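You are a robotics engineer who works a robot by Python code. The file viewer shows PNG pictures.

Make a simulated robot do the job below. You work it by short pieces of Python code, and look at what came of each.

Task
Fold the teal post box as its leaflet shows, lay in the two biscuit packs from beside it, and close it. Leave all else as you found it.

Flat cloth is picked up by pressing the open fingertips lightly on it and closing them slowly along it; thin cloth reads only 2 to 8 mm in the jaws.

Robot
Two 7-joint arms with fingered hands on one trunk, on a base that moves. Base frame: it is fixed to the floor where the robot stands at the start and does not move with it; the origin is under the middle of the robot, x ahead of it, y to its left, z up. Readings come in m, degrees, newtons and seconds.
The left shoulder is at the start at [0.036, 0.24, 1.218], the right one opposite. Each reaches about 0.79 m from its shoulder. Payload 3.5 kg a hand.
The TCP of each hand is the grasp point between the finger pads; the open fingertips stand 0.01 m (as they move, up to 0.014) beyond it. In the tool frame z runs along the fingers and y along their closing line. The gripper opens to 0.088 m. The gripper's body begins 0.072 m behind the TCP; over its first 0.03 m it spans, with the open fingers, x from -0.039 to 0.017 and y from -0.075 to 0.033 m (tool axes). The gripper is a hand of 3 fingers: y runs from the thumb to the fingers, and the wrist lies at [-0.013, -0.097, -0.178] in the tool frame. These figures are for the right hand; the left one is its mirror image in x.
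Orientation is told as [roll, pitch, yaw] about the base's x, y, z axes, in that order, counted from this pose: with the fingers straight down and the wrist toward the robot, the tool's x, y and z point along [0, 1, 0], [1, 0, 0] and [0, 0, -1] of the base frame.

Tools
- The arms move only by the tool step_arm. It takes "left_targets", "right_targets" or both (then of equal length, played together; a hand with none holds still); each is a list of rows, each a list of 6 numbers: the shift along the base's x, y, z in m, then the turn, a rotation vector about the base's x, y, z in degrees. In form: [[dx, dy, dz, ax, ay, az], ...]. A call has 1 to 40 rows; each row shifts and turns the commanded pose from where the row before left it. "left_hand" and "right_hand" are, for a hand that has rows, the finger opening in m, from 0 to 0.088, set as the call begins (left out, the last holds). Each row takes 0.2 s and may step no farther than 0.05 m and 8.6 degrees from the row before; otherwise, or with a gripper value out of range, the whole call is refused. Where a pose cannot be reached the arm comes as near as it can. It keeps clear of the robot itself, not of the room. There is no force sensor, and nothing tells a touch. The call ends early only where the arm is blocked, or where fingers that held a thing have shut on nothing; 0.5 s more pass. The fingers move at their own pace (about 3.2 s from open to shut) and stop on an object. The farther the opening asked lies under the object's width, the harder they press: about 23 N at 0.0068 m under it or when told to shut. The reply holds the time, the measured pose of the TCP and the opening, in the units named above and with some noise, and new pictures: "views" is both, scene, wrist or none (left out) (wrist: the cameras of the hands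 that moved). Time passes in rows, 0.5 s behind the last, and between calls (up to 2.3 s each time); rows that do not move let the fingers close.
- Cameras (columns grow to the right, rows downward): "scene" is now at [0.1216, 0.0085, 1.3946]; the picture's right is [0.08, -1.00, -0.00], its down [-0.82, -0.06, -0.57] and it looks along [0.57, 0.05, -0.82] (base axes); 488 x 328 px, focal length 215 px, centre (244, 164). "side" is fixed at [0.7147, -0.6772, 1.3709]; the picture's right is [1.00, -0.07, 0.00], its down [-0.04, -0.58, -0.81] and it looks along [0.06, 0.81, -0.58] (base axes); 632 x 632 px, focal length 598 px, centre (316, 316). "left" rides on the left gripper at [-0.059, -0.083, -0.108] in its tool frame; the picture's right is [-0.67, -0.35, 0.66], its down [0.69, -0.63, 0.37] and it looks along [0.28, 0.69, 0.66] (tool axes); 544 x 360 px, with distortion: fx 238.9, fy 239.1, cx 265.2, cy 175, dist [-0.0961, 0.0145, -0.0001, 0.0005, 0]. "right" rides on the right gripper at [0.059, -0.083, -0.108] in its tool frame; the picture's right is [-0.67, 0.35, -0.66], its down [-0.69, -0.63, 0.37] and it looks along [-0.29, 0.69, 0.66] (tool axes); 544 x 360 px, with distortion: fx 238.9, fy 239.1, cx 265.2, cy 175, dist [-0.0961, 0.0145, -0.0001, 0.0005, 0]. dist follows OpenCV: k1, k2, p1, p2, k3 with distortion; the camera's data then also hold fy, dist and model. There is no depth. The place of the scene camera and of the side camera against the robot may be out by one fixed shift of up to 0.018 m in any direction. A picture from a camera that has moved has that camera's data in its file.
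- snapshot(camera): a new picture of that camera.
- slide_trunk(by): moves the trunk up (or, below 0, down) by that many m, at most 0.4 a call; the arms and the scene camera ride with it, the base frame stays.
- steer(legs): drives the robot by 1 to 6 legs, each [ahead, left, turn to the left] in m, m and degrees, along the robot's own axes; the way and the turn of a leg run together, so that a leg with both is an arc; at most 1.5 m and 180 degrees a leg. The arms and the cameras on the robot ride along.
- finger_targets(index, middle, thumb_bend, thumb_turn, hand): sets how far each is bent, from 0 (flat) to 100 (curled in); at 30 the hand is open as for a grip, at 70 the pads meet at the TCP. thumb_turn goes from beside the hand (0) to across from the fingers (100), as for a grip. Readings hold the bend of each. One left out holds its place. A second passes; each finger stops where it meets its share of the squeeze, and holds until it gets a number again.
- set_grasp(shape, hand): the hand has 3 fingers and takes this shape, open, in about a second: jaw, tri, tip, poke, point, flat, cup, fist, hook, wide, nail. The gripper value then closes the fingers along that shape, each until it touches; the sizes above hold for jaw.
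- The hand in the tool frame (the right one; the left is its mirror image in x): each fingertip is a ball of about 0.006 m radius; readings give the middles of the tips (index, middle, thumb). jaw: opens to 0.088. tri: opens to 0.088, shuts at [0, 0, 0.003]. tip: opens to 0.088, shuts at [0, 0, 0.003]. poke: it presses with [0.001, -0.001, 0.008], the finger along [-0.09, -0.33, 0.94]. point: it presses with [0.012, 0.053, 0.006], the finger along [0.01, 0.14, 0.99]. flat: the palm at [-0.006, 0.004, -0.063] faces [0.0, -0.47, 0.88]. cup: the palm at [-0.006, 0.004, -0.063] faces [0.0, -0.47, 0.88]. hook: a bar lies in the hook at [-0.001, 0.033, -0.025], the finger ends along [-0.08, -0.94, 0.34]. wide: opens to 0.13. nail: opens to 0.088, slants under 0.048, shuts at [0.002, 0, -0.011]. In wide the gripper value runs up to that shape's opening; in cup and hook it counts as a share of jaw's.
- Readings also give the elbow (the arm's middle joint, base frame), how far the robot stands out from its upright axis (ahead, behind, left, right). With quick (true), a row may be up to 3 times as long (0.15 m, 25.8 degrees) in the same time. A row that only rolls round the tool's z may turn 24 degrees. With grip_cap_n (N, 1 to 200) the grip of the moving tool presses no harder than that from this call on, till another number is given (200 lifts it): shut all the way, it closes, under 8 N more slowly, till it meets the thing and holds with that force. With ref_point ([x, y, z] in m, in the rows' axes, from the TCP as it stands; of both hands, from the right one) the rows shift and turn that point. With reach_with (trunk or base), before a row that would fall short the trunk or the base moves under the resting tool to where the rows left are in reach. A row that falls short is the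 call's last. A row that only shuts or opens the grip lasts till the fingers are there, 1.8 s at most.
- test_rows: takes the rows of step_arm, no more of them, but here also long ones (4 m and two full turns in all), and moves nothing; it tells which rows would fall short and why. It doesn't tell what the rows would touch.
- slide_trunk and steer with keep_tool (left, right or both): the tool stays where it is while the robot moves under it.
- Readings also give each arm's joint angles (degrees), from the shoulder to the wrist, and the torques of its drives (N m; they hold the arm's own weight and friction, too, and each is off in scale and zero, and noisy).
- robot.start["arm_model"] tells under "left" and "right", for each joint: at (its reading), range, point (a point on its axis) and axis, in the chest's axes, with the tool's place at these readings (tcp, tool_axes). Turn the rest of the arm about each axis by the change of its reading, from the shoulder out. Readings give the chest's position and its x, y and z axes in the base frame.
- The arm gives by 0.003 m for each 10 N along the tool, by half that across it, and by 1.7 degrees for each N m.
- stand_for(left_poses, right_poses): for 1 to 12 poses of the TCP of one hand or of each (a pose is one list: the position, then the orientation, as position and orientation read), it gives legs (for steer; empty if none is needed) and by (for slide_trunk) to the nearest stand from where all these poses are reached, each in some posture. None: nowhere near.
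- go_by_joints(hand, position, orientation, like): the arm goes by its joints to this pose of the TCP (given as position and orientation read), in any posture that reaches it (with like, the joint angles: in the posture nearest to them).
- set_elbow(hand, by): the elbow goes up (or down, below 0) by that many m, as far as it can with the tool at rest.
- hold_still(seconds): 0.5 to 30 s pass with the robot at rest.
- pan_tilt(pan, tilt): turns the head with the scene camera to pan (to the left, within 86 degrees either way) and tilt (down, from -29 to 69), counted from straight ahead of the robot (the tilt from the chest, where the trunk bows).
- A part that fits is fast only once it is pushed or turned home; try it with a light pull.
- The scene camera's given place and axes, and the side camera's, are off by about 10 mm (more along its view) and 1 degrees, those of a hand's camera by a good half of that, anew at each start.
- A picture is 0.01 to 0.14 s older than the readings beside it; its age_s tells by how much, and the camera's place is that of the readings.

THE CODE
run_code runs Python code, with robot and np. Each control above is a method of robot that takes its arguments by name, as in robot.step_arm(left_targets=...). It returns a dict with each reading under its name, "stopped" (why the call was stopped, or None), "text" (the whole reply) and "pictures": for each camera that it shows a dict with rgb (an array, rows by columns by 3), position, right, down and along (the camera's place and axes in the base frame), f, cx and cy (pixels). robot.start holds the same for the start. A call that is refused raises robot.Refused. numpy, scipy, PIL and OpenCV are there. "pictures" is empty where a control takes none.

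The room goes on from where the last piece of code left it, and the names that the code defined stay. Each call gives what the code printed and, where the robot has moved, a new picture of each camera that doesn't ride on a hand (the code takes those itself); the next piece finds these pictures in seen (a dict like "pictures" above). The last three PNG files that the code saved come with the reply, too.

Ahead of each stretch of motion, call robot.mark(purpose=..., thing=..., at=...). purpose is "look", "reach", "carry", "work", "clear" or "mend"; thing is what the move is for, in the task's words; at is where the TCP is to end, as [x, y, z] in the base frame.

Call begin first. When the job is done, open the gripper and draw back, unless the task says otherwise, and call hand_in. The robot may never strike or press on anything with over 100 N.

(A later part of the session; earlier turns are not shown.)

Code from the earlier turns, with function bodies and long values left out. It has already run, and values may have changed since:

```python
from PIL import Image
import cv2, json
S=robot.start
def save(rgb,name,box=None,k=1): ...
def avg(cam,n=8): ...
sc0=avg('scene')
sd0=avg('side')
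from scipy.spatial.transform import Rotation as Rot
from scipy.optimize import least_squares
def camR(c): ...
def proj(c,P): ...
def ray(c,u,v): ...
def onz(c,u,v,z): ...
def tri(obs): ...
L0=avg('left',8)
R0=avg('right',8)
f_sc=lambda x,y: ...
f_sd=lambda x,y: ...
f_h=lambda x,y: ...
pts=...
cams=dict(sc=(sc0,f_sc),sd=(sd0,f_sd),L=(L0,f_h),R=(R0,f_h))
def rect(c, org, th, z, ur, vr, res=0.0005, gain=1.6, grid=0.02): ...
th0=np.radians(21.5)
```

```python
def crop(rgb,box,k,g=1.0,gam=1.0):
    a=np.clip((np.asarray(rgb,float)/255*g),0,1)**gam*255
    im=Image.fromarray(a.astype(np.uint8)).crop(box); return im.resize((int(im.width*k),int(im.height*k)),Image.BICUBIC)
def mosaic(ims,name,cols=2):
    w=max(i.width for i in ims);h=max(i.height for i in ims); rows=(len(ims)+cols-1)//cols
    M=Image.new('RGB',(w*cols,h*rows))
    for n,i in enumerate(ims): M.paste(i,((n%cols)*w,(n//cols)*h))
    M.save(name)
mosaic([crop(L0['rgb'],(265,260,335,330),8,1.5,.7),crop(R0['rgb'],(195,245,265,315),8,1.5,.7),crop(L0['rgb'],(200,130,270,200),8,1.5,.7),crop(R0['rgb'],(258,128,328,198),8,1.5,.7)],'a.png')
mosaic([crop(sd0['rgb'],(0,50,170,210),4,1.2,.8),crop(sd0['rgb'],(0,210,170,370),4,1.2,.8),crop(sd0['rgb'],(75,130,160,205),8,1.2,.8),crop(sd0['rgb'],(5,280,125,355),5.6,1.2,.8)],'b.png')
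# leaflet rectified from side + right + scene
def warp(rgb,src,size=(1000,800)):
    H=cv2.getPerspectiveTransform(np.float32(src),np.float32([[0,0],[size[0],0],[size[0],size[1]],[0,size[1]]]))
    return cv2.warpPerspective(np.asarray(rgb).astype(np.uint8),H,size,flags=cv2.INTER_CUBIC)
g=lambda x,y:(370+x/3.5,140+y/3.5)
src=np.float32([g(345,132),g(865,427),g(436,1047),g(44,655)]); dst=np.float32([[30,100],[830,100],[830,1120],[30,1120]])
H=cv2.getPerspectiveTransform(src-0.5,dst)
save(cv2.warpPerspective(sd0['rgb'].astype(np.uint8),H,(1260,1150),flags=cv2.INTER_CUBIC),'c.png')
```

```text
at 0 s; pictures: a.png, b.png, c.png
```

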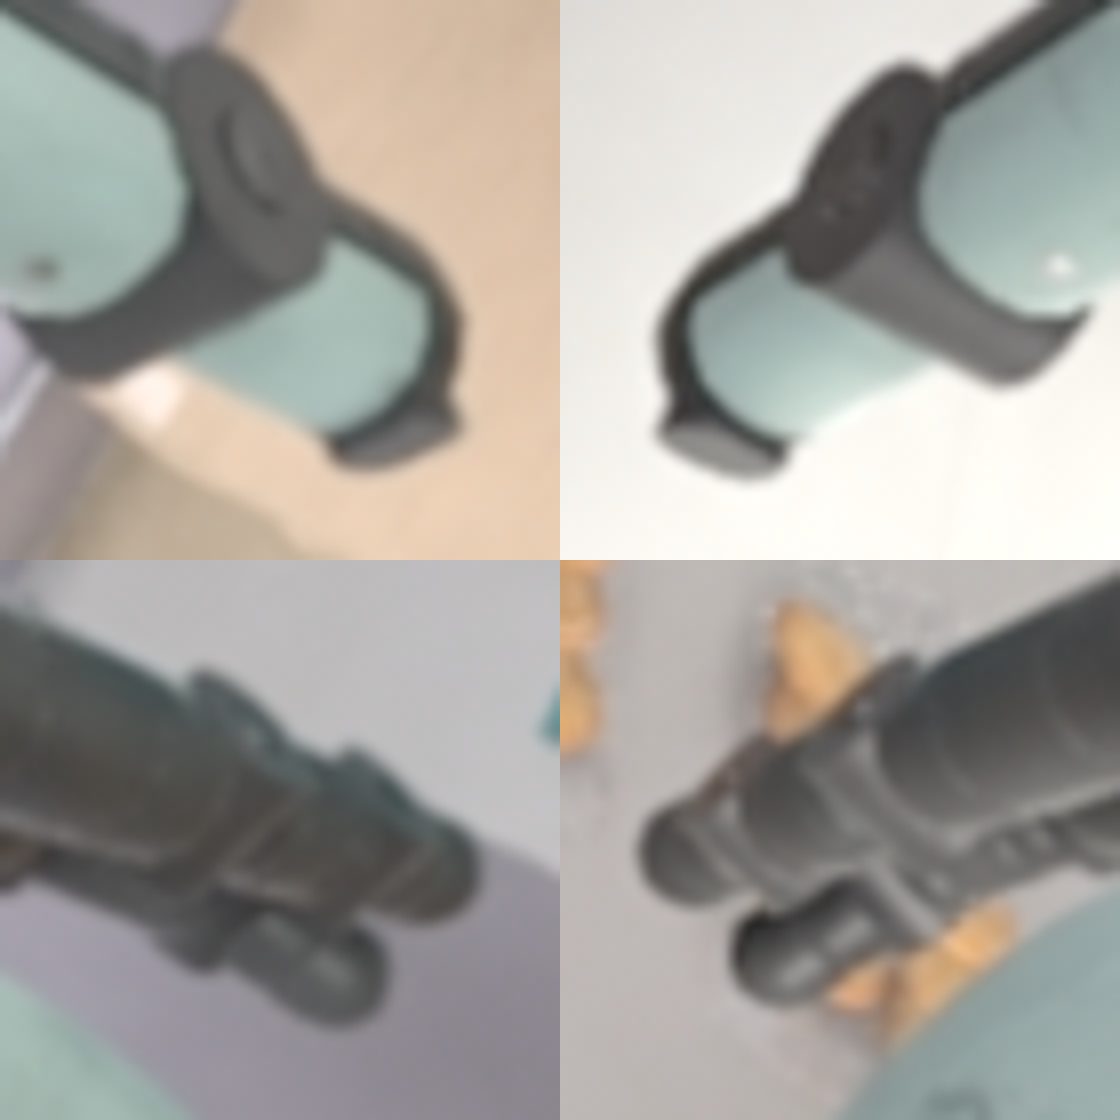

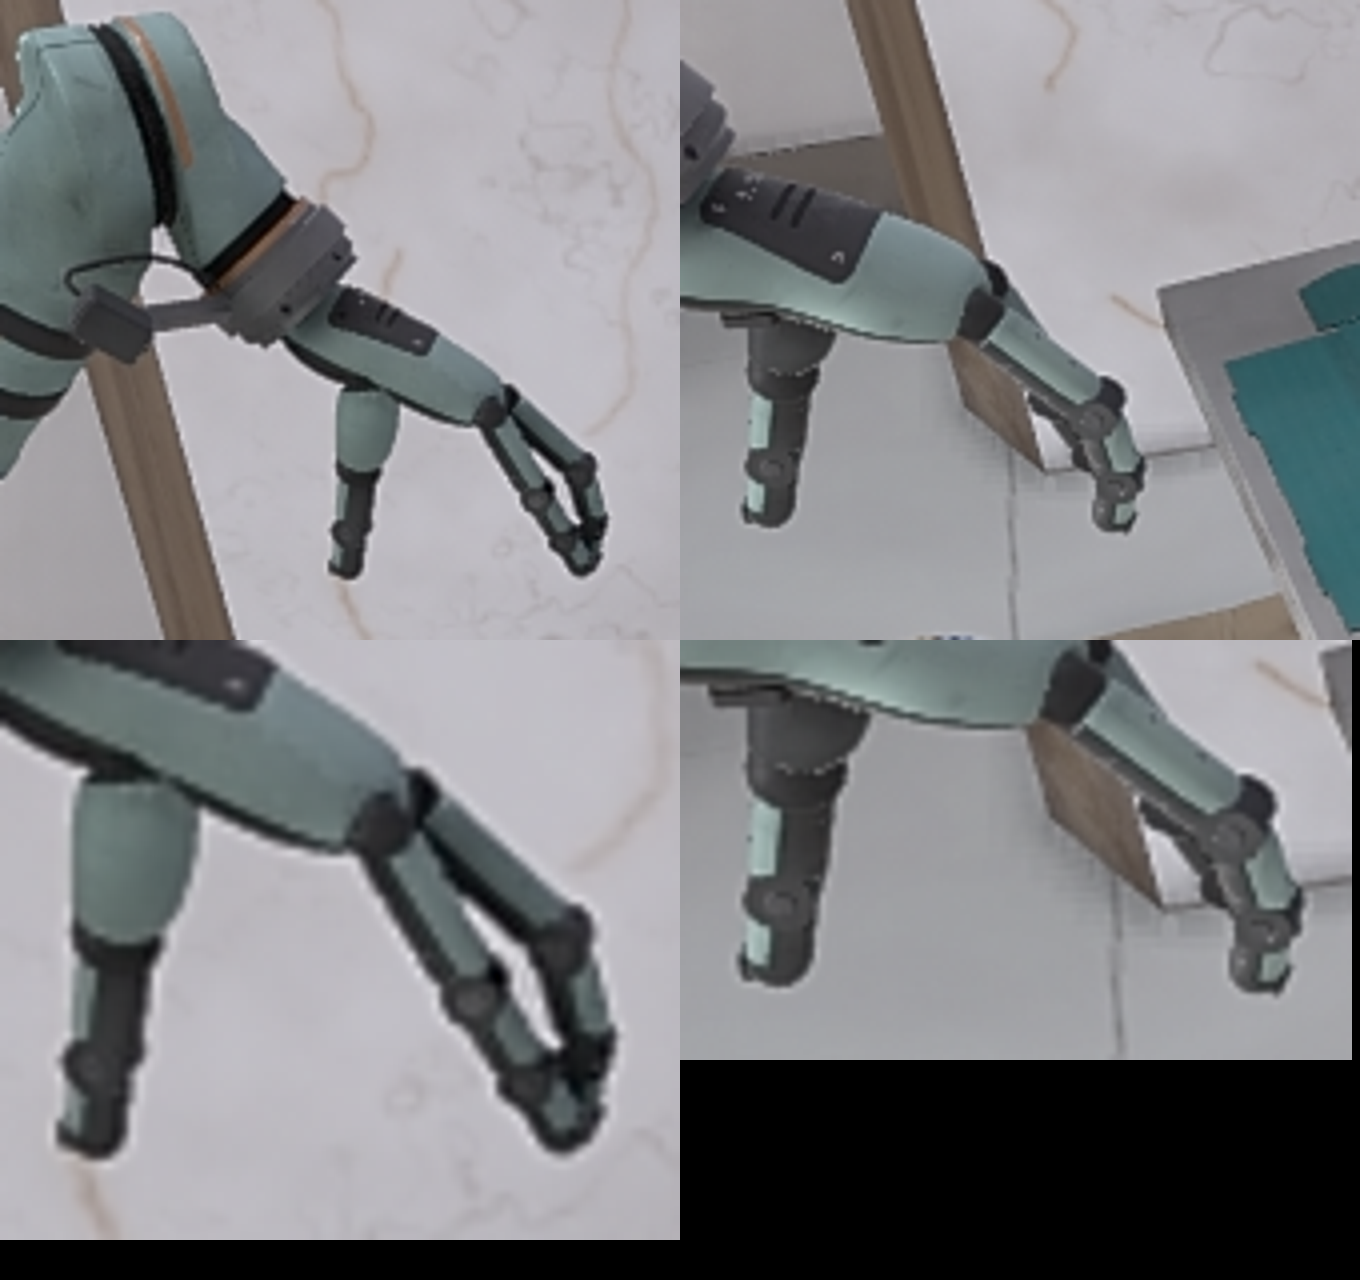

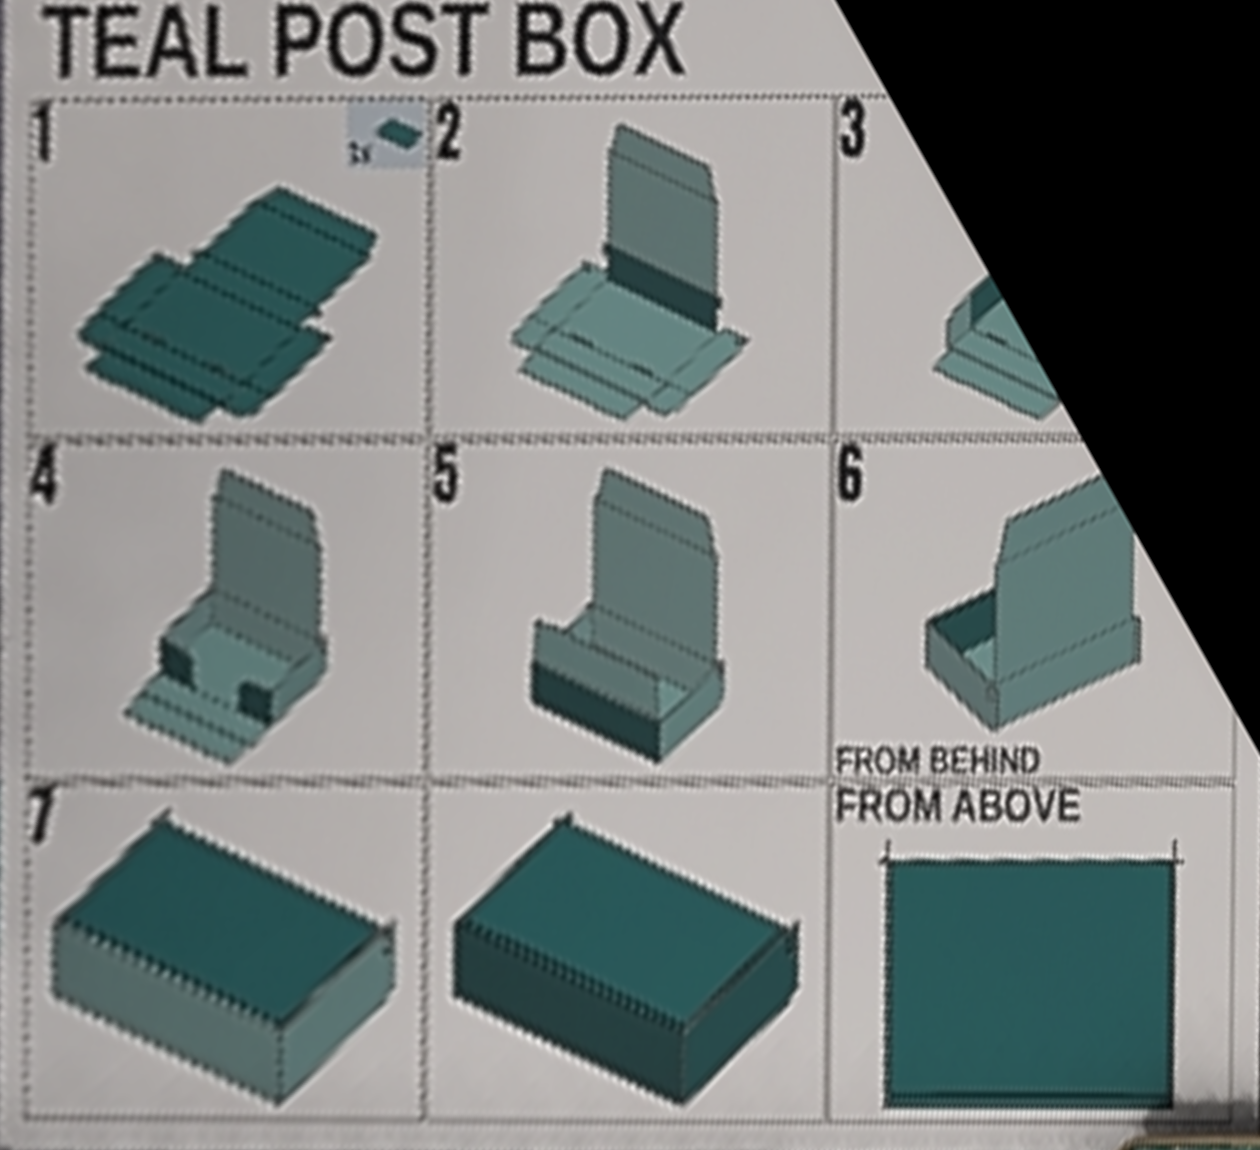

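```python
# ---- precise blank fit: edge-based bundle adjustment
from scipy.ndimage import map_coordinates, gaussian_filter
def adj(c,d):
    q=dict(c); R=camR(c); dR=Rot.from_rotvec(d[3:6]).as_matrix()
    R2=dR.T@R; q['right'],q['down'],q['along']=R2; q['position']=np.array(c['position'])+R.T@d[:3]; return q
def teal(c):
    a=np.asarray(c['rgb'],float); return a[...,0]
# outline segments in blank frame (mm) with named params
P0=dict(W=105,side=154,hook=148,ear=-58,inner=-101,wi=101,lid=102,tuck=357,earv=107)
def segs(p):
    s=[]
    for g in (1,-1):
        s+=[((-35,g*p['side']),(125,g*p['side']),(0,g)),((p['hook'],g*116),(p['hook'],g*148),(1,0)),((p['ear'],g*112),(p['ear'],g*138),(-1,0)),
            ((-96,g*p['wi']),(-66,g*p['wi']),(0,g)),((195,g*p['lid']),(285,g*p['lid']),(0,g)),((p['inner'],g*80),(p['inner'],g*96),(-1,0))]
    s+=[((p['inner'],-32),(p['inner'],32),(-1,0)),((p['tuck'],-30),(p['tuck'],80),(1,0))]
    return s
def B2W(pose,uvz):
    x,y,th,z=pose; a=np.atleast_2d(np.array(uvz,float))/1000
    zz=a[:,2] if a.shape[1]>2 else 0*a[:,0]
    return np.stack([x+a[:,0]*np.cos(th)-a[:,1]*np.sin(th),y+a[:,0]*np.sin(th)+a[:,1]*np.cos(th),z+zz],1)
def W2B(pose,P):
    x,y,th,z=pose; a=np.atleast_2d(np.array(P,float))-[x,y,z]
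    return 1000*np.stack([a[:,0]*np.cos(th)+a[:,1]*np.sin(th),-a[:,0]*np.sin(th)+a[:,1]*np.cos(th),a[:,2]],1)
def edges(c,pose,p,rng=4):
    T=teal(c); H,Wd=T.shape; out=[]; a3=np.asarray(c['rgb'],float)
    for i,(a,b,n) in enumerate(segs(p)):
        a=np.array(a,float);b=np.array(b,float); N=max(3,int(np.linalg.norm(b-a)/8))
        for t in np.linspace(0,1,N):
            m=a+(b-a)*t; q=proj(c,B2W(pose,[m,m+(b-a)/np.linalg.norm(b-a),m+np.array(n)]))
            if ((B2W(pose,[m])[0]-c['position'])@np.array(c['along']))<0.02: continue
            if not(8<q[0,0]<Wd-8 and 8<q[0,1]<H-8): continue
            d=q[1]-q[0]; d/=np.linalg.norm(d); nn=np.array([-d[1],d[0]]); nn*=np.sign(nn@(q[2]-q[0]))
            s=np.arange(-rng,rng+.01,.1); xy=q[0]+s[:,None]*nn-0.5
            pr=map_coordinates(T,[xy[:,1],xy[:,0]],order=1); pg=map_coordinates(a3[...,1],[xy[:,1],xy[:,0]],order=1)
            lo,hi=pr[:5].mean(),pr[-5:].mean()
            if hi-lo<25 or pg[:5].mean()<1.5*lo or pg[-5:].mean()>1.15*hi: continue
            k=np.argmax(pr>(lo+hi)/2); out.append((i,*(q[0]+s[k]*nn)))
    return out
ims0={'sc':sc0,'sd':sd0,'L':L0,'R':R0}
th=np.radians(22.3)
def initpose(k):
    c=ims0[k]; a=onz(c,*cams[k][1](*pts['slotL_out'][k]),0.792); b=onz(c,*cams[k][1](*pts['slotR_out'][k]),0.792)
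    m=(a+b)/2; t=np.arctan2(*(a-b)[[1,0]])-np.pi/2; return [m[0]-0.004*np.cos(t),m[1]-0.004*np.sin(t),t,0.792]
E={k:edges(ims0[k],initpose(k),P0,5) for k in ims0}
keys=['side','hook','ear','inner','wi','lid','tuck']
def eres(c,pose,p,E):
    sg=segs(p); r=[]
    for i,u,v in E:
        a,b,n=sg[i]; n=np.array(n,float); P=W2B(pose,onz(c,u,v,pose[3]))[0,:2]; d=(P-np.array(a))@n
        t=np.array([-n[1],n[0]]); q=proj(c,B2W(pose,[P,P+n,P+t])); tt=q[2]-q[0]; tt/=np.linalg.norm(tt); e=q[1]-q[0]
        r.append(d*abs(e[0]*tt[1]-e[1]*tt[0]))
    return np.array(r)
def res(x):
    pose=x[:4]; p=dict(P0); p.update(zip(keys,x[4:11])); r=[[(p['ear']+58)/.1]]
    for j,k in enumerate(ims0):
        d=x[11+6*j:17+6*j]; s=1 if j<2 else .55
        r+= [eres(adj(ims0[k],d),pose,p,E[k])/0.5, d[:3]/(0.007*s),d[3:]/(np.radians(.6)*s)]
    return np.concatenate(r)
x=np.r_[0.6,0.138,th,0.792,[P0[k] for k in keys],np.zeros(24)]
for it in range(2):
    o=least_squares(res,x,loss='soft_l1',x_scale=np.r_[[.001]*4,[1]*7,[.001]*24],max_nfev=12); x=o.x
    p=dict(P0); p.update(zip(keys,x[4:11]))
    E={k:edges(adj(ims0[k],x[11+6*j:17+6*j]),x[:4],p,3) for j,k in enumerate(ims0)}
print(x[:4],np.degrees(x[2]),p); print(x[11:].reshape(4,6)); print([ (k,len(E[k]),eres(adj(ims0[k],x[11+6*j:17+6*j]),x[:4],p,E[k]).std()) for j,k in enumerate(ims0)])
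xba=x.copy()
for px in [(110,195),(165,180),(180,240),(126,256),(165,295),(140,282)]: print(px,onz(sc0,*px,0))
```

```text
[0.5946 0.1353 0.3894 0.7977] 22.313100895632854 {'W': 105, 'side': np.float64(151.9825714861147), 'hook': np.float64(147.08235580597804), 'ear': np.float64(-57.99999999994922), 'inner': np.float64(-101.41534757738084), 'wi': np.float64(100.17276706141443), 'lid': np.float64(100.00254609080802), 'tuck': np.float64(353.3420918363603), 'earv': 107}
[[ 0.0083 -0.0075  0.0014  0.0106  0.0055 -0.0029]
 [-0.0115 -0.0055 -0.0042 -0.0056  0.0053  0.0026]
 [ 0.0008  0.0015  0.0049  0.0069  0.0022 -0.0049]
 [ 0.0001  0.     -0.0012  0.0056 -0.0029 -0.0034]]
[('sc', 105, np.float64(0.14617555549809091)), ('sd', 107, np.float64(0.2612890242229928)), ('L', 87, np.float64(0.2584941804180829)), ('R', 50, np.float64(0.30727527017313866))]
(110, 195) [0.7394 1.0271 0.    ]
(165, 180) [0.8906 0.6679 0.    ]
(180, 240) [0.4665 0.448  0.    ]
(126, 256) [0.348  0.7532 0.    ]
(165, 295) [0.1666 0.4582 0.    ]
(140, 282) [0.2182 0.6191 0.    ]
at 0 s; pictures: none, as the robot has not moved
```

```python
AM=S['arm_model']
RT0=np.array([[0,1,0],[1,0,0],[0,0,-1.]])
def ori2R(o): return Rot.from_euler('xyz',o,degrees=True).as_matrix()@RT0
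def R2ori(R): return Rot.from_matrix(R@RT0.T).as_euler('xyz',degrees=True)
def rv(ax,deg): return Rot.from_rotvec(np.array(ax,float)/np.linalg.norm(ax)*np.radians(deg)).as_matrix()
def _rod(a,t):
    K=np.array([[0,-a[2],a[1]],[a[2],0,-a[0]],[-a[1],a[0],0]]); return np.eye(3)+np.sin(t)*K+(1-np.cos(t))*K@K
_A={h:dict(at=np.array(AM[h]['at']),pt=np.array(AM[h]['point']),ax=np.array(AM[h]['axis'])/np.linalg.norm(AM[h]['axis'],axis=1)[:,None],rg=np.array(AM[h]['range'])) for h in ('left','right')}
def fk(h,q):
    m=_A[h]; R=np.eye(3); t=np.zeros(3); P=[];A=[]
    for i in range(7):
        P.append(R@m['pt'][i]+t); A.append(R@m['ax'][i])
        Ri=_rod(m['ax'][i],np.radians(q[i]-m['at'][i])); t=t+R@(m['pt'][i]-Ri@m['pt'][i]); R=R@Ri
    return R@np.array(AM[h]['tcp'])+t, R@np.array(AM[h]['tool_axes']).T, np.array(P),np.array(A)
def ik(h,p,R,chest,q0=None,n=80):
    cp,cR=chest; p=cR.T@(p-cp); R=cR.T@R; q=np.array(_A[h]['at'] if q0 is None else q0,float); rg=_A[h]['rg']
    for i in range(n):
        t,Rr,P,A=fk(h,q); e=np.r_[p-t,0.2*Rot.from_matrix(R@Rr.T).as_rotvec()]
        if np.linalg.norm(e)<2e-4: break
        J=np.vstack([np.cross(A,t-P).T,0.2*A.T]); dq=np.degrees(J.T@np.linalg.solve(J@J.T+2e-4*np.eye(6),e)); dq*=min(1,12/abs(dq).max())
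        q=np.clip(q+dq,rg[:,0]+2,rg[:,1]-2)
    return q,np.linalg.norm(e),P@cR.T+cp
TB=[0.5946,0.1353,0.3894,0.796]   # table frame (origin front crease, z table top)
def Rrel(yaw=0,pitch=0,roll=0,fr=None):
    # yaw about z (from the blank's u), pitch>0 raises the fingers (wrist lower), roll about the horizontal finger direction
    th=(fr or TB)[2]
    return rv([0,0,1],np.degrees(th)+yaw)@rv([1,0,0],roll)@rv([0,1,0],-pitch)@RT0
def chest_at(u,v,dz=0,dth=0):
    o=B2W(TB,[[u,v]])[0]; Rz=rv([0,0,1],np.degrees(TB[2])+dth)
    return np.array([o[0],o[1],0])+Rz@np.array([-0.0075,0,1.2236+dz]), Rz@np.array(S['chest axes']).T
tests=[('left',(40,30,0),(-45,0,0)),('left',(40,0,0),(-80,0,0)),('right',(178,-112,10),(90,30,0)),('right',(178,-112,10),(60,30,0)),('right',(70,-154,10),(90,30,0)),('left',(70,154,10),(-90,30,0)),
('right',(-105,-40,10),(0,30,0)),('right',(-105,-40,10),(30,40,0)),('left',(-60,110,30),(0,0,0)),('right',(20,-400,20),(90,0,0)),('right',(20,-400,20),(0,0,0)),('right',(160,-50,220),(20,20,0)),('right',(0,-55,50),(0,0,0)),('right',(0,-55,120),(0,0,0))]
for u,dz in [(-360,0),(-360,-0.08),(-400,-0.08),(-400,-0.15)]:
    print(u,dz)
    for h,p,o in tests:
        q,e,P=ik(h,B2W(TB,[p])[0],Rrel(*o),chest_at(u,-20,dz))
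        print('  ',h,p,o,np.round(q).astype(int),'err%.3f'%e,'elb',W2B(TB,P[3])[0].astype(int),'w',W2B(TB,P[5])[0].astype(int))
```

```text
-360 0
   left (40, 30, 0) (-45, 0, 0) [ 13  12 -28 104  44 -81  13] err0.000 elb [-255  264  131] w [-19 107 177]
   left (40, 0, 0) (-80, 0, 0) [ 23  11 -28  92  71 -89 -19] err0.000 elb [-202  255  147] w [ 35  97 177]
   right (178, -112, 10) (90, 30, 0) [ 57  12  -9  11 122 -95 -86] err0.003 elb [ -55 -271  270] w [ 187 -284  117]
   right (178, -112, 10) (60, 30, 0) [ 30  24 -27  66 109 -46 -63] err0.000 elb [-163 -353  182] w [ 102 -268  115]
   right (70, -154, 10) (90, 30, 0) [ 23  25 -15  71 124 -92 -64] err0.000 elb [-196 -369  170] w [  82 -326  115]
   left (70, 154, 10) (-90, 30, 0) [  22   22   -3   68  123 -106  -60] err0.000 elb [-200  318  164] w [ 82 326 115]
   right (-105, -40, 10) (0, 30, 0) [-12  15 -66 112 -49 -79  99] err0.000 elb [-403 -310  132] w [-277  -52  115]
   right (-105, -40, 10) (30, 40, 0) [-29  15 -42 114 -72  -8  68] err0.000 elb [-482 -311  163] w [-261 -145   84]
   left (-60, 110, 30) (0, 0, 0) [-12  12 -32 131  12 -95  58] err0.000 elb [-394  264  129] w [-156  122  207]
   right (20, -400, 20) (90, 0, 0) [  13   36    9   81  115 -125  -49] err0.000 elb [-248 -439  189] w [  32 -496  197]
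   right (20, -400, 20) (0, 0, 0) [ -7  26  10 113  51 -79  22] err0.000 elb [-360 -398  153] w [ -76 -412  197]
   right (160, -50, 220) (20, 20, 0) [ 34   5 -21 112  32 -96  45] err0.000 elb [-150 -255  172] w [  21 -113  353]
   right (0, -55, 50) (0, 0, 0) [   5   -1  -38  116   11 -106   68] err0.000 elb [-302 -237  121] w [-96 -67 227]
   right (0, -55, 120) (0, 0, 0) [   7   -9  -35  124   16 -123   67] err0.000 elb [-289 -196  128] w [-96 -67 297]
-360 -0.08
   left (40, 30, 0) (-45, 0, 0) [  17   11  -25  115   54 -101   25] err0.000 elb [-231  259   57] w [-19 107 177]
   left (40, 0, 0) (-80, 0, 0) [  27   12  -25  103   79 -105   -4] err0.000 elb [-181  256   77] w [ 35  97 177]
   right (178, -112, 10) (90, 30, 0) [  45   17   -7   50  119 -100  -57] err0.000 elb [ -93 -309  146] w [ 190 -284  115]
   right (178, -112, 10) (60, 30, 0) [ 29  24 -18  82  95 -57 -40] err0.000 elb [-169 -360  101] w [ 102 -268  115]
   right (70, -154, 10) (90, 30, 0) [ 22  25  -8  86 123 -99 -45] err0.000 elb [-199 -375   91] w [  82 -326  115]
   left (70, 154, 10) (-90, 30, 0) [  21   25   -1   83  127 -110  -44] err0.000 elb [-203  335   90] w [ 82 326 115]
   right (-105, -40, 10) (0, 30, 0) [ -8  15 -70 127 -39 -92  90] err0.000 elb [-386 -309   48] w [-277  -52  115]
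   right (-105, -40, 10) (30, 40, 0) [-19  27 -54 132 -43 -34  59] err0.000 elb [-435 -374   81] w [-261 -145   84]
   left (-60, 110, 30) (0, 0, 0) [  -5    9  -32  142   27 -122   68] err0.008 elb [-352  253   42] w [-153  121  202]
   right (20, -400, 20) (90, 0, 0) [  15   39   13   91  130 -140  -28] err0.000 elb [-241 -452  123] w [  32 -496  197]
   right (20, -400, 20) (0, 0, 0) [   0   19   21  124   61 -106   27] err0.000 elb [-324 -367   58] w [ -76 -412  197]
   right (160, -50, 220) (20, 20, 0) [  43   -3  -12  114   39 -114   46] err0.000 elb [-119 -208  122] w [  21 -113  354]
   right (0, -55, 50) (0, 0, 0) [   8  -10  -34  125   16 -125   67] err0.000 elb [-287 -189   50] w [-96 -67 227]
   right (0, -55, 120) (0, 0, 0) [  14  -21  -30  130   21 -143   67] err0.000 elb [-263 -135   73] w [-96 -67 297]
-400 -0.08
   left (40, 30, 0) (-45, 0, 0) [ 23  11 -23 107  55 -97  22] err0.000 elb [-239  256   68] w [-19 107 177]
   left (40, 0, 0) (-80, 0, 0) [  32   11  -23   93   80 -102   -9] err0.000 elb [-193  247   92] w [ 35  97 177]
   right (178, -112, 10) (90, 30, 0) [  65   14   -2   11  117 -101  -76] err0.001 elb [ -73 -271  231] w [ 189 -284  116]
   right (178, -112, 10) (60, 30, 0) [ 36  21 -16  70  98 -59 -46] err0.000 elb [-175 -339  116] w [ 102 -268  115]
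   right (70, -154, 10) (90, 30, 0) [  30   23   -8   75  124 -102  -48] err0.000 elb [-202 -361  105] w [  82 -326  115]
   left (70, 154, 10) (-90, 30, 0) [  29   24    0   72  126 -111  -47] err0.000 elb [-204  323  106] w [ 82 326 115]
   right (-105, -40, 10) (0, 30, 0) [ -4  13 -65 125 -34 -90  87] err0.000 elb [-401 -301   43] w [-277  -52  115]
   right (-105, -40, 10) (30, 40, 0) [-13  25 -50 129 -32 -35  54] err0.000 elb [-442 -368   68] w [-261 -145   84]
   left (-60, 110, 30) (0, 0, 0) [   2    9  -27  137   31 -122   68] err0.000 elb [-353  250   41] w [-157  122  207]
   right (20, -400, 20) (90, 0, 0) [  23   38   11   82  127 -140  -31] err0.000 elb [-241 -442  132] w [  32 -496  197]
   right (20, -400, 20) (0, 0, 0) [   6   20   19  117   59 -105   27] err0.000 elb [-327 -372   63] w [ -76 -412  197]
   right (160, -50, 220) (20, 20, 0) [  48    0  -11  105   39 -106   44] err0.000 elb [-137 -221  140] w [  21 -113  353]
   right (0, -55, 50) (0, 0, 0) [  15  -10  -29  119   19 -123   65] err0.000 elb [-293 -189   57] w [-96 -67 227]
   right (0, -55, 120) (0, 0, 0) [  21  -20  -23  123   23 -139   65] err0.000 elb [-272 -138   81] w [-96 -67 297]
-400 -0.15
   left (40, 30, 0) (-45, 0, 0) [  29   11  -20  113   66 -114   34] err0.000 elb [-207  249   14] w [-19 107 177]
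   left (40, 0, 0) (-80, 0, 0) [  38   12  -20  100   89 -115    5] err0.000 elb [-168  246   40] w [ 35  97 177]
   right (178, -112, 10) (90, 30, 0) [  56   16    0   42  117 -107  -51] err0.000 elb [ -96 -294  122] w [ 190 -284  115]
   right (178, -112, 10) (60, 30, 0) [ 37  19  -9  80  92 -70 -30] err0.000 elb [-169 -333   49] w [ 102 -268  115]
   right (70, -154, 10) (90, 30, 0) [  32   23   -2   84  125 -109  -33] err0.000 elb [-193 -358   41] w [  82 -326  115]
   left (70, 154, 10) (-90, 30, 0) [  31   26    1   82  131 -115  -33] err0.000 elb [-196  335   47] w [ 82 326 115]
   right (-105, -40, 10) (0, 30, 0) [   1    9  -66  135  -25 -104   81] err0.000 elb [-375 -280  -29] w [-277  -52  115]
   right (-105, -40, 10) (30, 40, 0) [ -7  26 -52 142 -17 -53  50] err0.000 elb [-411 -373   -5] w [-261 -145   84]
   left (-60, 110, 30) (0, 0, 0) [  11    1  -23  142   52 -155   83] err0.009 elb [-303  209  -23] w [-151  120  203]
   right (20, -400, 20) (90, 0, 0) [  26   43   12   87  143 -151  -13] err0.000 elb [-229 -459   86] w [  32 -496  197]
   right (20, -400, 20) (0, 0, 0) [  18   12   30  123   69 -133   35] err0.000 elb [-265 -333   -4] w [ -76 -412  197]
   right (160, -50, 220) (20, 20, 0) [  58   -5   -2  104   43 -120   45] err0.000 elb [-112 -185  110] w [  21 -113  353]
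   right (0, -55, 50) (0, 0, 0) [  21  -20  -23  123   23 -139   65] err0.000 elb [-272 -138   11] w [-96 -67 227]
   right (0, -55, 120) (0, 0, 0) [  33  -21  -16  124   37 -162   78] err0.036 elb [-224 -129   37] w [-87 -80 285]
at 0 s; pictures: none, as the robot has not moved
```

```python
ST=dict(S); LOG=[]
def upd(r,pr=True):
    global ST
    ST={**ST,**{k:v for k,v in r.items() if k!='pictures'}}
    if pr: show()
    return r
def tipsW(h,st=None):
    st=st or ST; return np.array(st[h+'_position'])+np.array(st[h+'_fingertips'])@ori2R(st[h+'_orientation']).T
def show(hs=('left','right')):
    print('t',ST['time'],'stopped',ST['stopped'])
    for h in hs:
        print(' ',h,'tcp',W2B(TB,ST[h+'_position'])[0].round(1),'ori',ST[h+'_orientation'],'w',ST[h+'_width'],ST[h+'_shape'],ST[h+'_bend'])
        print('     tips',W2B(TB,tipsW(h)).round(1).tolist(),'q',np.round(ST[h+'_joint angles']).astype(int).tolist(),'tq',ST[h+'_joint torques'])
robot.mark(purpose='reach',thing='teal post box',at=B2W(TB,[[90,-130,160]])[0].tolist())
r=upd(robot.steer(legs=[[0.26,-0.078,22.4]]))
print(r['text']); print(W2B(TB,[[*r['robot x, y, heading'][:2],0]]))
sc1=avg('scene',4);L1=avg('left',4);R1=avg('right',4)
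save(L1['rgb'],'a.png',None,1.5);save(R1['rgb'],'b.png',None,1.5)
```

```text
t 2.4 stopped None
  left tcp [ 74.4 279.7 161. ] ori [-0.1, 0.2, 22.4] w 0.0875 jaw [30.0, 30.0, 30.0, 97.0]
     tips [[123.4, 274.5, 158.3], [124.9, 288.4, 158.1], [24.3, 279.9, 159.8]] q [15, 23, 8, 124, 63, -121, 52] tq [7.34, 4.68, 2.26, 3.74, 0.02, 0.13, 0.02]
  right tcp [  92.5 -129.4  160.3] ori [-0.1, 0.2, 22.2] w 0.0878 jaw [30.0, 30.0, 30.0, 97.0]
     tips [[141.6, -123.6, 158.4], [142.5, -138.5, 157.0], [42.4, -129.1, 160.2]] q [23, -7, -12, 118, 31, -126, 57] tq [7.54, -2.77, -0.81, 3.75, 0.01, 0.11, 0.15]
time: 2.4
left_position: [0.5573, 0.4223, 0.957]
left_orientation: [-0.1, 0.2, 22.4]
left_width: 0.0875
left_shape: jaw
left_bend: [30.0, 30.0, 30.0, 97.0]
left_fingertips: [[-0.0052, 0.049, 0.0025], [0.0087, 0.0505, 0.0027], [0.0003, -0.0501, 0.0014]]
left_joint angles: [14.6, 22.8, 7.6, 124.5, 63.2, -121.2, 51.7]
left_joint torques: [7.34, 4.68, 2.26, 3.74, 0.02, 0.13, 0.02]
left_elbow: [0.242, 0.3487, 0.9518]
right_position: [0.7293, 0.0507, 0.9563]
right_orientation: [-0.1, 0.2, 22.2]
right_width: 0.0878
right_shape: jaw
right_bend: [30.0, 30.0, 30.0, 97.0]
right_fingertips: [[0.0059, 0.0491, 0.0017], [-0.009, 0.05, 0.0031], [0.0002, -0.0501, 0.0003]]
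right_joint angles: [22.8, -7.0, -12.1, 118.3, 30.6, -126.3, 57.1]
right_joint torques: [7.54, -2.77, -0.81, 3.75, 0.01, 0.11, 0.15]
right_elbow: [0.4795, -0.1419, 0.9438]
trunk travel left (down, up): [-0.295, 0.159]
robot x, y, heading: [0.2649, -0.0243, 22.4]
stands out: [0.52, 0.252, 0.42, 0.305]
chest position: [0.2615, -0.0283, 1.2231]
chest axes: [[0.9224, 0.3794, -0.0718], [-0.3804, 0.9248, -0.0006], [0.0662, 0.0279, 0.9974]]
head pan, tilt: [4.4, 51.4]
[[-365.6072  -22.4867 -796.    ]]
at 2 s; pictures: scene, side, a.png, b.png
```

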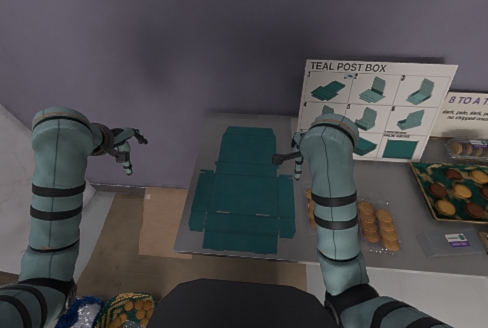

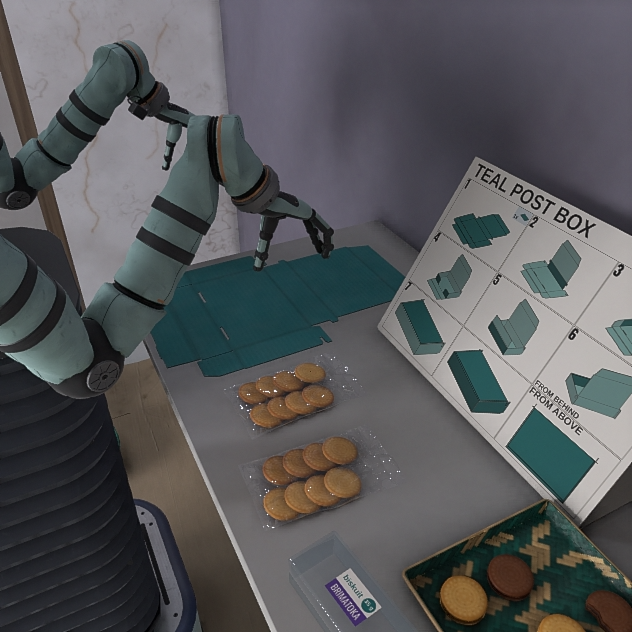

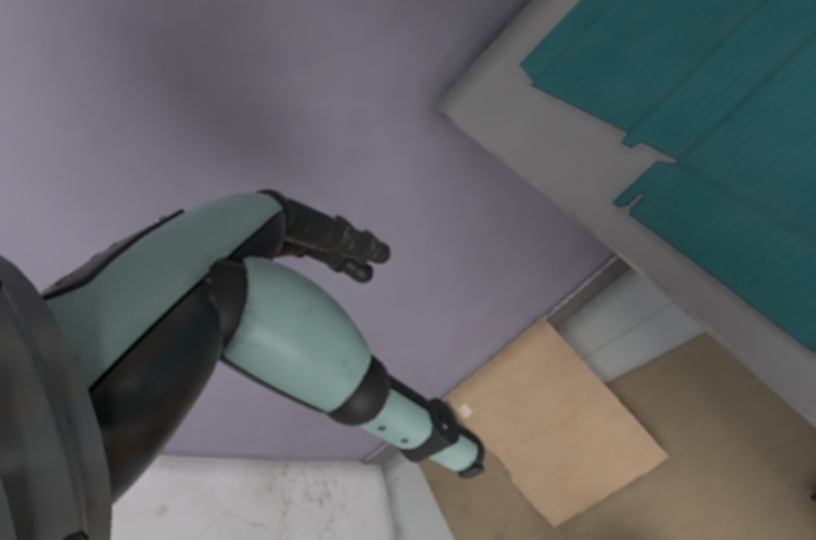

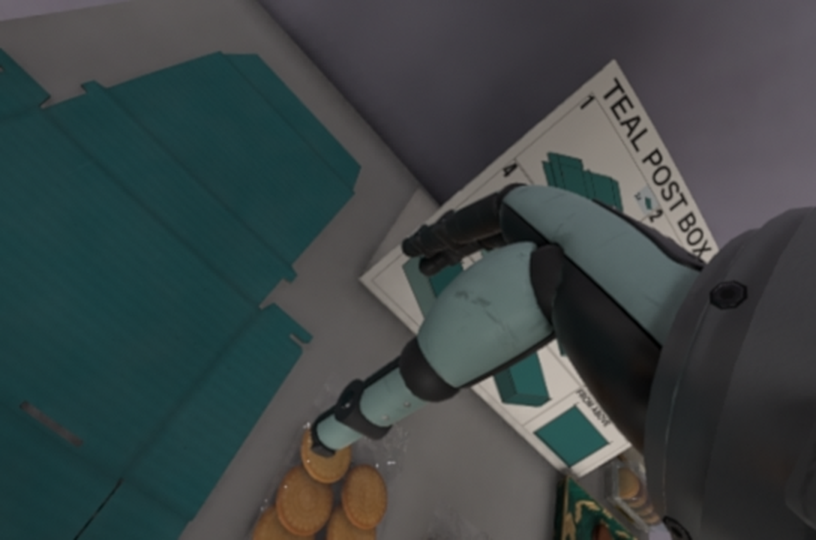

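```python
CI={'sc':0,'sd':1,'L':2,'R':3}
views=[('sc',sc0),('sd',sd0),('L',L0),('R',R0),('sc',sc1),('L',L1),('R',R1)]
def rays(c,uv):
    uv=np.array(uv,float); x=(uv[:,0]-c['cx'])/c['f']; y=(uv[:,1]-c['cy'])/c.get('fy',c['f'])
    if 'dist' in c:
        k1,k2,p1,p2,k3=c['dist']; x0,y0=x,y
        for i in range(12):
            r2=x*x+y*y; d=1+k1*r2+k2*r2**2
            x,y=(x0-2*p1*x*y-p2*(r2+2*x*x))/d,(y0-p1*(r2+2*y*y)-2*p2*x*y)/d
    return np.stack([x,y,1+0*x],1)@camR(c)
def eres(c,pose,p,E):
    if len(E)==0: return np.zeros(0)
    sg=np.array(segs(p),float); E=np.array(E); s=sg[E[:,0].astype(int)]; d=rays(c,E[:,1:]); o=np.array(c['position'])
    P=W2B(pose,o+d*((pose[3]-o[2])/d[:,2:]))[:,:2]; n=s[:,2]; dd=((P-s[:,0])*n).sum(1); t=n[:,::-1]*[-1,1]
    q0=proj(c,B2W(pose,P)); e=proj(c,B2W(pose,P+n))-q0; tt=proj(c,B2W(pose,P+t))-q0; tt/=np.linalg.norm(tt,axis=1)[:,None]
    return dd*abs(e[:,0]*tt[:,1]-e[:,1]*tt[:,0])
def BA(x,views,zfix=None):
    x=np.r_[x[:35],np.zeros(6*len(views))]
    def cam(x,i): k,c=views[i]; j=CI[k]; return adj(c,x[11+6*j:17+6*j]+x[35+6*i:41+6*i])
    for it in range(3):
        p=dict(P0); p.update(zip(keys,x[4:11])); Es=[edges(cam(x,i),x[:4],p,6 if it==0 else 3.5) for i in range(len(views))]
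        def res(x):
            p=dict(P0); p.update(zip(keys,x[4:11])); r=[eres(cam(x,i),x[:4],p,Es[i])/0.6 for i in range(len(views))]
            for j in range(4):
                d=x[11+6*j:17+6*j]; s=1 if j<2 else .55; r+=[d[:3]/(0.007*s),d[3:]/(np.radians(.6)*s)]
            d=x[35:].reshape(-1,6); r+=[d[:,:3].ravel()/0.0005,d[:,3:].ravel()/0.0015]
            if zfix: r+=[[(x[3]-zfix)/0.0003]]
            return np.concatenate(r)
        o=least_squares(res,x,loss='soft_l1',x_scale=np.r_[[.001]*4,[1]*7,[.001]*(len(x)-11)],max_nfev=15); x=o.x
    p=dict(P0); p.update(zip(keys,x[4:11].round(1).tolist()))
    print(x[:4],np.degrees(x[2]),p,'sd',np.sqrt(np.diag(np.linalg.inv(o.jac.T@o.jac)))[:4]); print(x[11:35].reshape(4,6)); print([(len(Es[i]),round(eres(cam(x,i),x[:4],p,Es[i]).std(),2)) for i in range(len(views))])
    return x,p
xba,PB=BA(xba,views)
def cal(c,k): j=CI[k]; return adj(c,xba[11+6*j:17+6*j])
a=rect(cal(R1,'R'),xba[:2],xba[2],xba[3],(0.11,0.2),(-0.165,-0.085),0.00012,2.0,0.01)
b=rect(cal(L1,'L'),xba[:2],xba[2],xba[3],(0.11,0.2),(0.085,0.165),0.00012,2.0,0.01)
mosaic([Image.fromarray(b),Image.fromarray(a)],'a.png')
save(rect(cal(R0,'R'),xba[:2],xba[2],xba[3],(-0.12,0.03),(-0.17,0.0),0.00015,2.2,0.01),'b.png')
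save(rect(cal(R1,'R'),xba[:2],xba[2],xba[3],(-0.03,0.37),(-0.17,0.17),0.00035,2.4,0.02),'c.png')
```

```text
Traceback (most recent call last):
  File "code9", line 34, in <module>
    xba,PB=BA(xba,views)
           ~~^^^^^^^^^^^
  File "code9", line 32, in BA
    print(x[:4],np.degrees(x[2]),p,'sd',np.sqrt(np.diag(np.linalg.inv(o.jac.T@o.jac)))[:4]); print(x[11:35].reshape(4,6)); print([(len(Es[i]),round(eres(cam(x,i),x[:4],p,Es[i]).std(),2)) for i in range(len(views))])
                                                        ~~~~~~~~~~~~~^^^^^^^^^^^^^^^
numpy.linalg.LinAlgError: Singular matrix
at 2 s; pictures: none, as the robot has not moved
```

```python
def BA(x,views,zfix=None):
    x=np.r_[x[:35],np.zeros(6*len(views))]
    def cam(x,i): k,c=views[i]; j=CI[k]; return adj(c,x[11+6*j:17+6*j]+x[35+6*i:41+6*i])
    for it in range(3):
        p=dict(P0); p.update(zip(keys,x[4:11])); Es=[edges(cam(x,i),x[:4],p,7 if it==0 else 3.5) for i in range(len(views))]
        if it==2: Es=[[e for e,r in zip(Es[i],eres(cam(x,i),x[:4],p,Es[i])) if abs(r)<1.3] for i in range(len(views))]
        def res(x):
            p=dict(P0); p.update(zip(keys,x[4:11])); r=[eres(cam(x,i),x[:4],p,Es[i])/0.8 for i in range(len(views))]
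            for j in range(4):
                d=x[11+6*j:17+6*j]; s=1 if j<2 else .55; r+=[d[:3]/(0.007*s),d[3:]/(np.radians(.6)*s)]
            d=x[35:].reshape(-1,6); r+=[d[:,:3].ravel()/0.0005,d[:,3:].ravel()/0.0015]
            if zfix: r+=[[(x[3]-zfix)/0.0003]]
            return np.concatenate(r)
        o=least_squares(res,x,x_scale=np.r_[[.001]*4,[1]*7,[.001]*(len(x)-11)],max_nfev=15); x=o.x
    p=dict(P0); p.update(zip(keys,x[4:11].round(1).tolist()))
    print(x[:4],np.degrees(x[2]),p,'sd',np.sqrt(np.diag(np.linalg.pinv(o.jac.T@o.jac)))[:4]); print(x[11:35].reshape(4,6)); print([(len(Es[i]),round(float(eres(cam(x,i),x[:4],p,Es[i]).std()),2)) for i in range(len(views))])
    return x,p
xba,PB=BA(xba,views)
def cal(c,k): j=CI[k]; return adj(c,xba[11+6*j:17+6*j])
a=rect(cal(R1,'R'),xba[:2],xba[2],xba[3],(0.11,0.2),(-0.165,-0.085),0.00012,2.0,0.01)
b=rect(cal(L1,'L'),xba[:2],xba[2],xba[3],(0.11,0.2),(0.085,0.165),0.00012,2.0,0.01)
mosaic([Image.fromarray(b),Image.fromarray(a)],'a.png')
save(rect(cal(R0,'R'),xba[:2],xba[2],xba[3],(-0.12,0.03),(-0.17,0.0),0.00015,2.2,0.01),'b.png')
save(rect(cal(R1,'R'),xba[:2],xba[2],xba[3],(-0.03,0.37),(-0.17,0.17),0.00035,2.4,0.02),'c.png')
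```

```text
[4.6057 2.3368 0.3879 0.7951] 22.22520699448982 {'W': 105, 'side': 154.0, 'hook': -4394.1, 'ear': -4601.5, 'inner': -4645.6, 'wi': 101.2, 'lid': 101.4, 'tuck': -4185.4, 'earv': 107} sd [0.0033 0.0014 0.0043 0.0036]
[[ 0.002  -0.0025  0.0007  0.0136 -0.0008 -0.0012]
 [-0.0054 -0.0002 -0.0035  0.0044 -0.0018  0.0065]
 [-0.0007  0.0006  0.0034 -0.0015 -0.0012 -0.001 ]
 [ 0.0002  0.0005 -0.0017  0.0024  0.0004 -0.0013]]
[(33, 0.18), (36, 0.29), (22, 0.18), (9, 0.1), (32, 0.3), (10, 0.09), (14, 0.11)]
at 2 s; pictures: a.png, b.png, c.png
```

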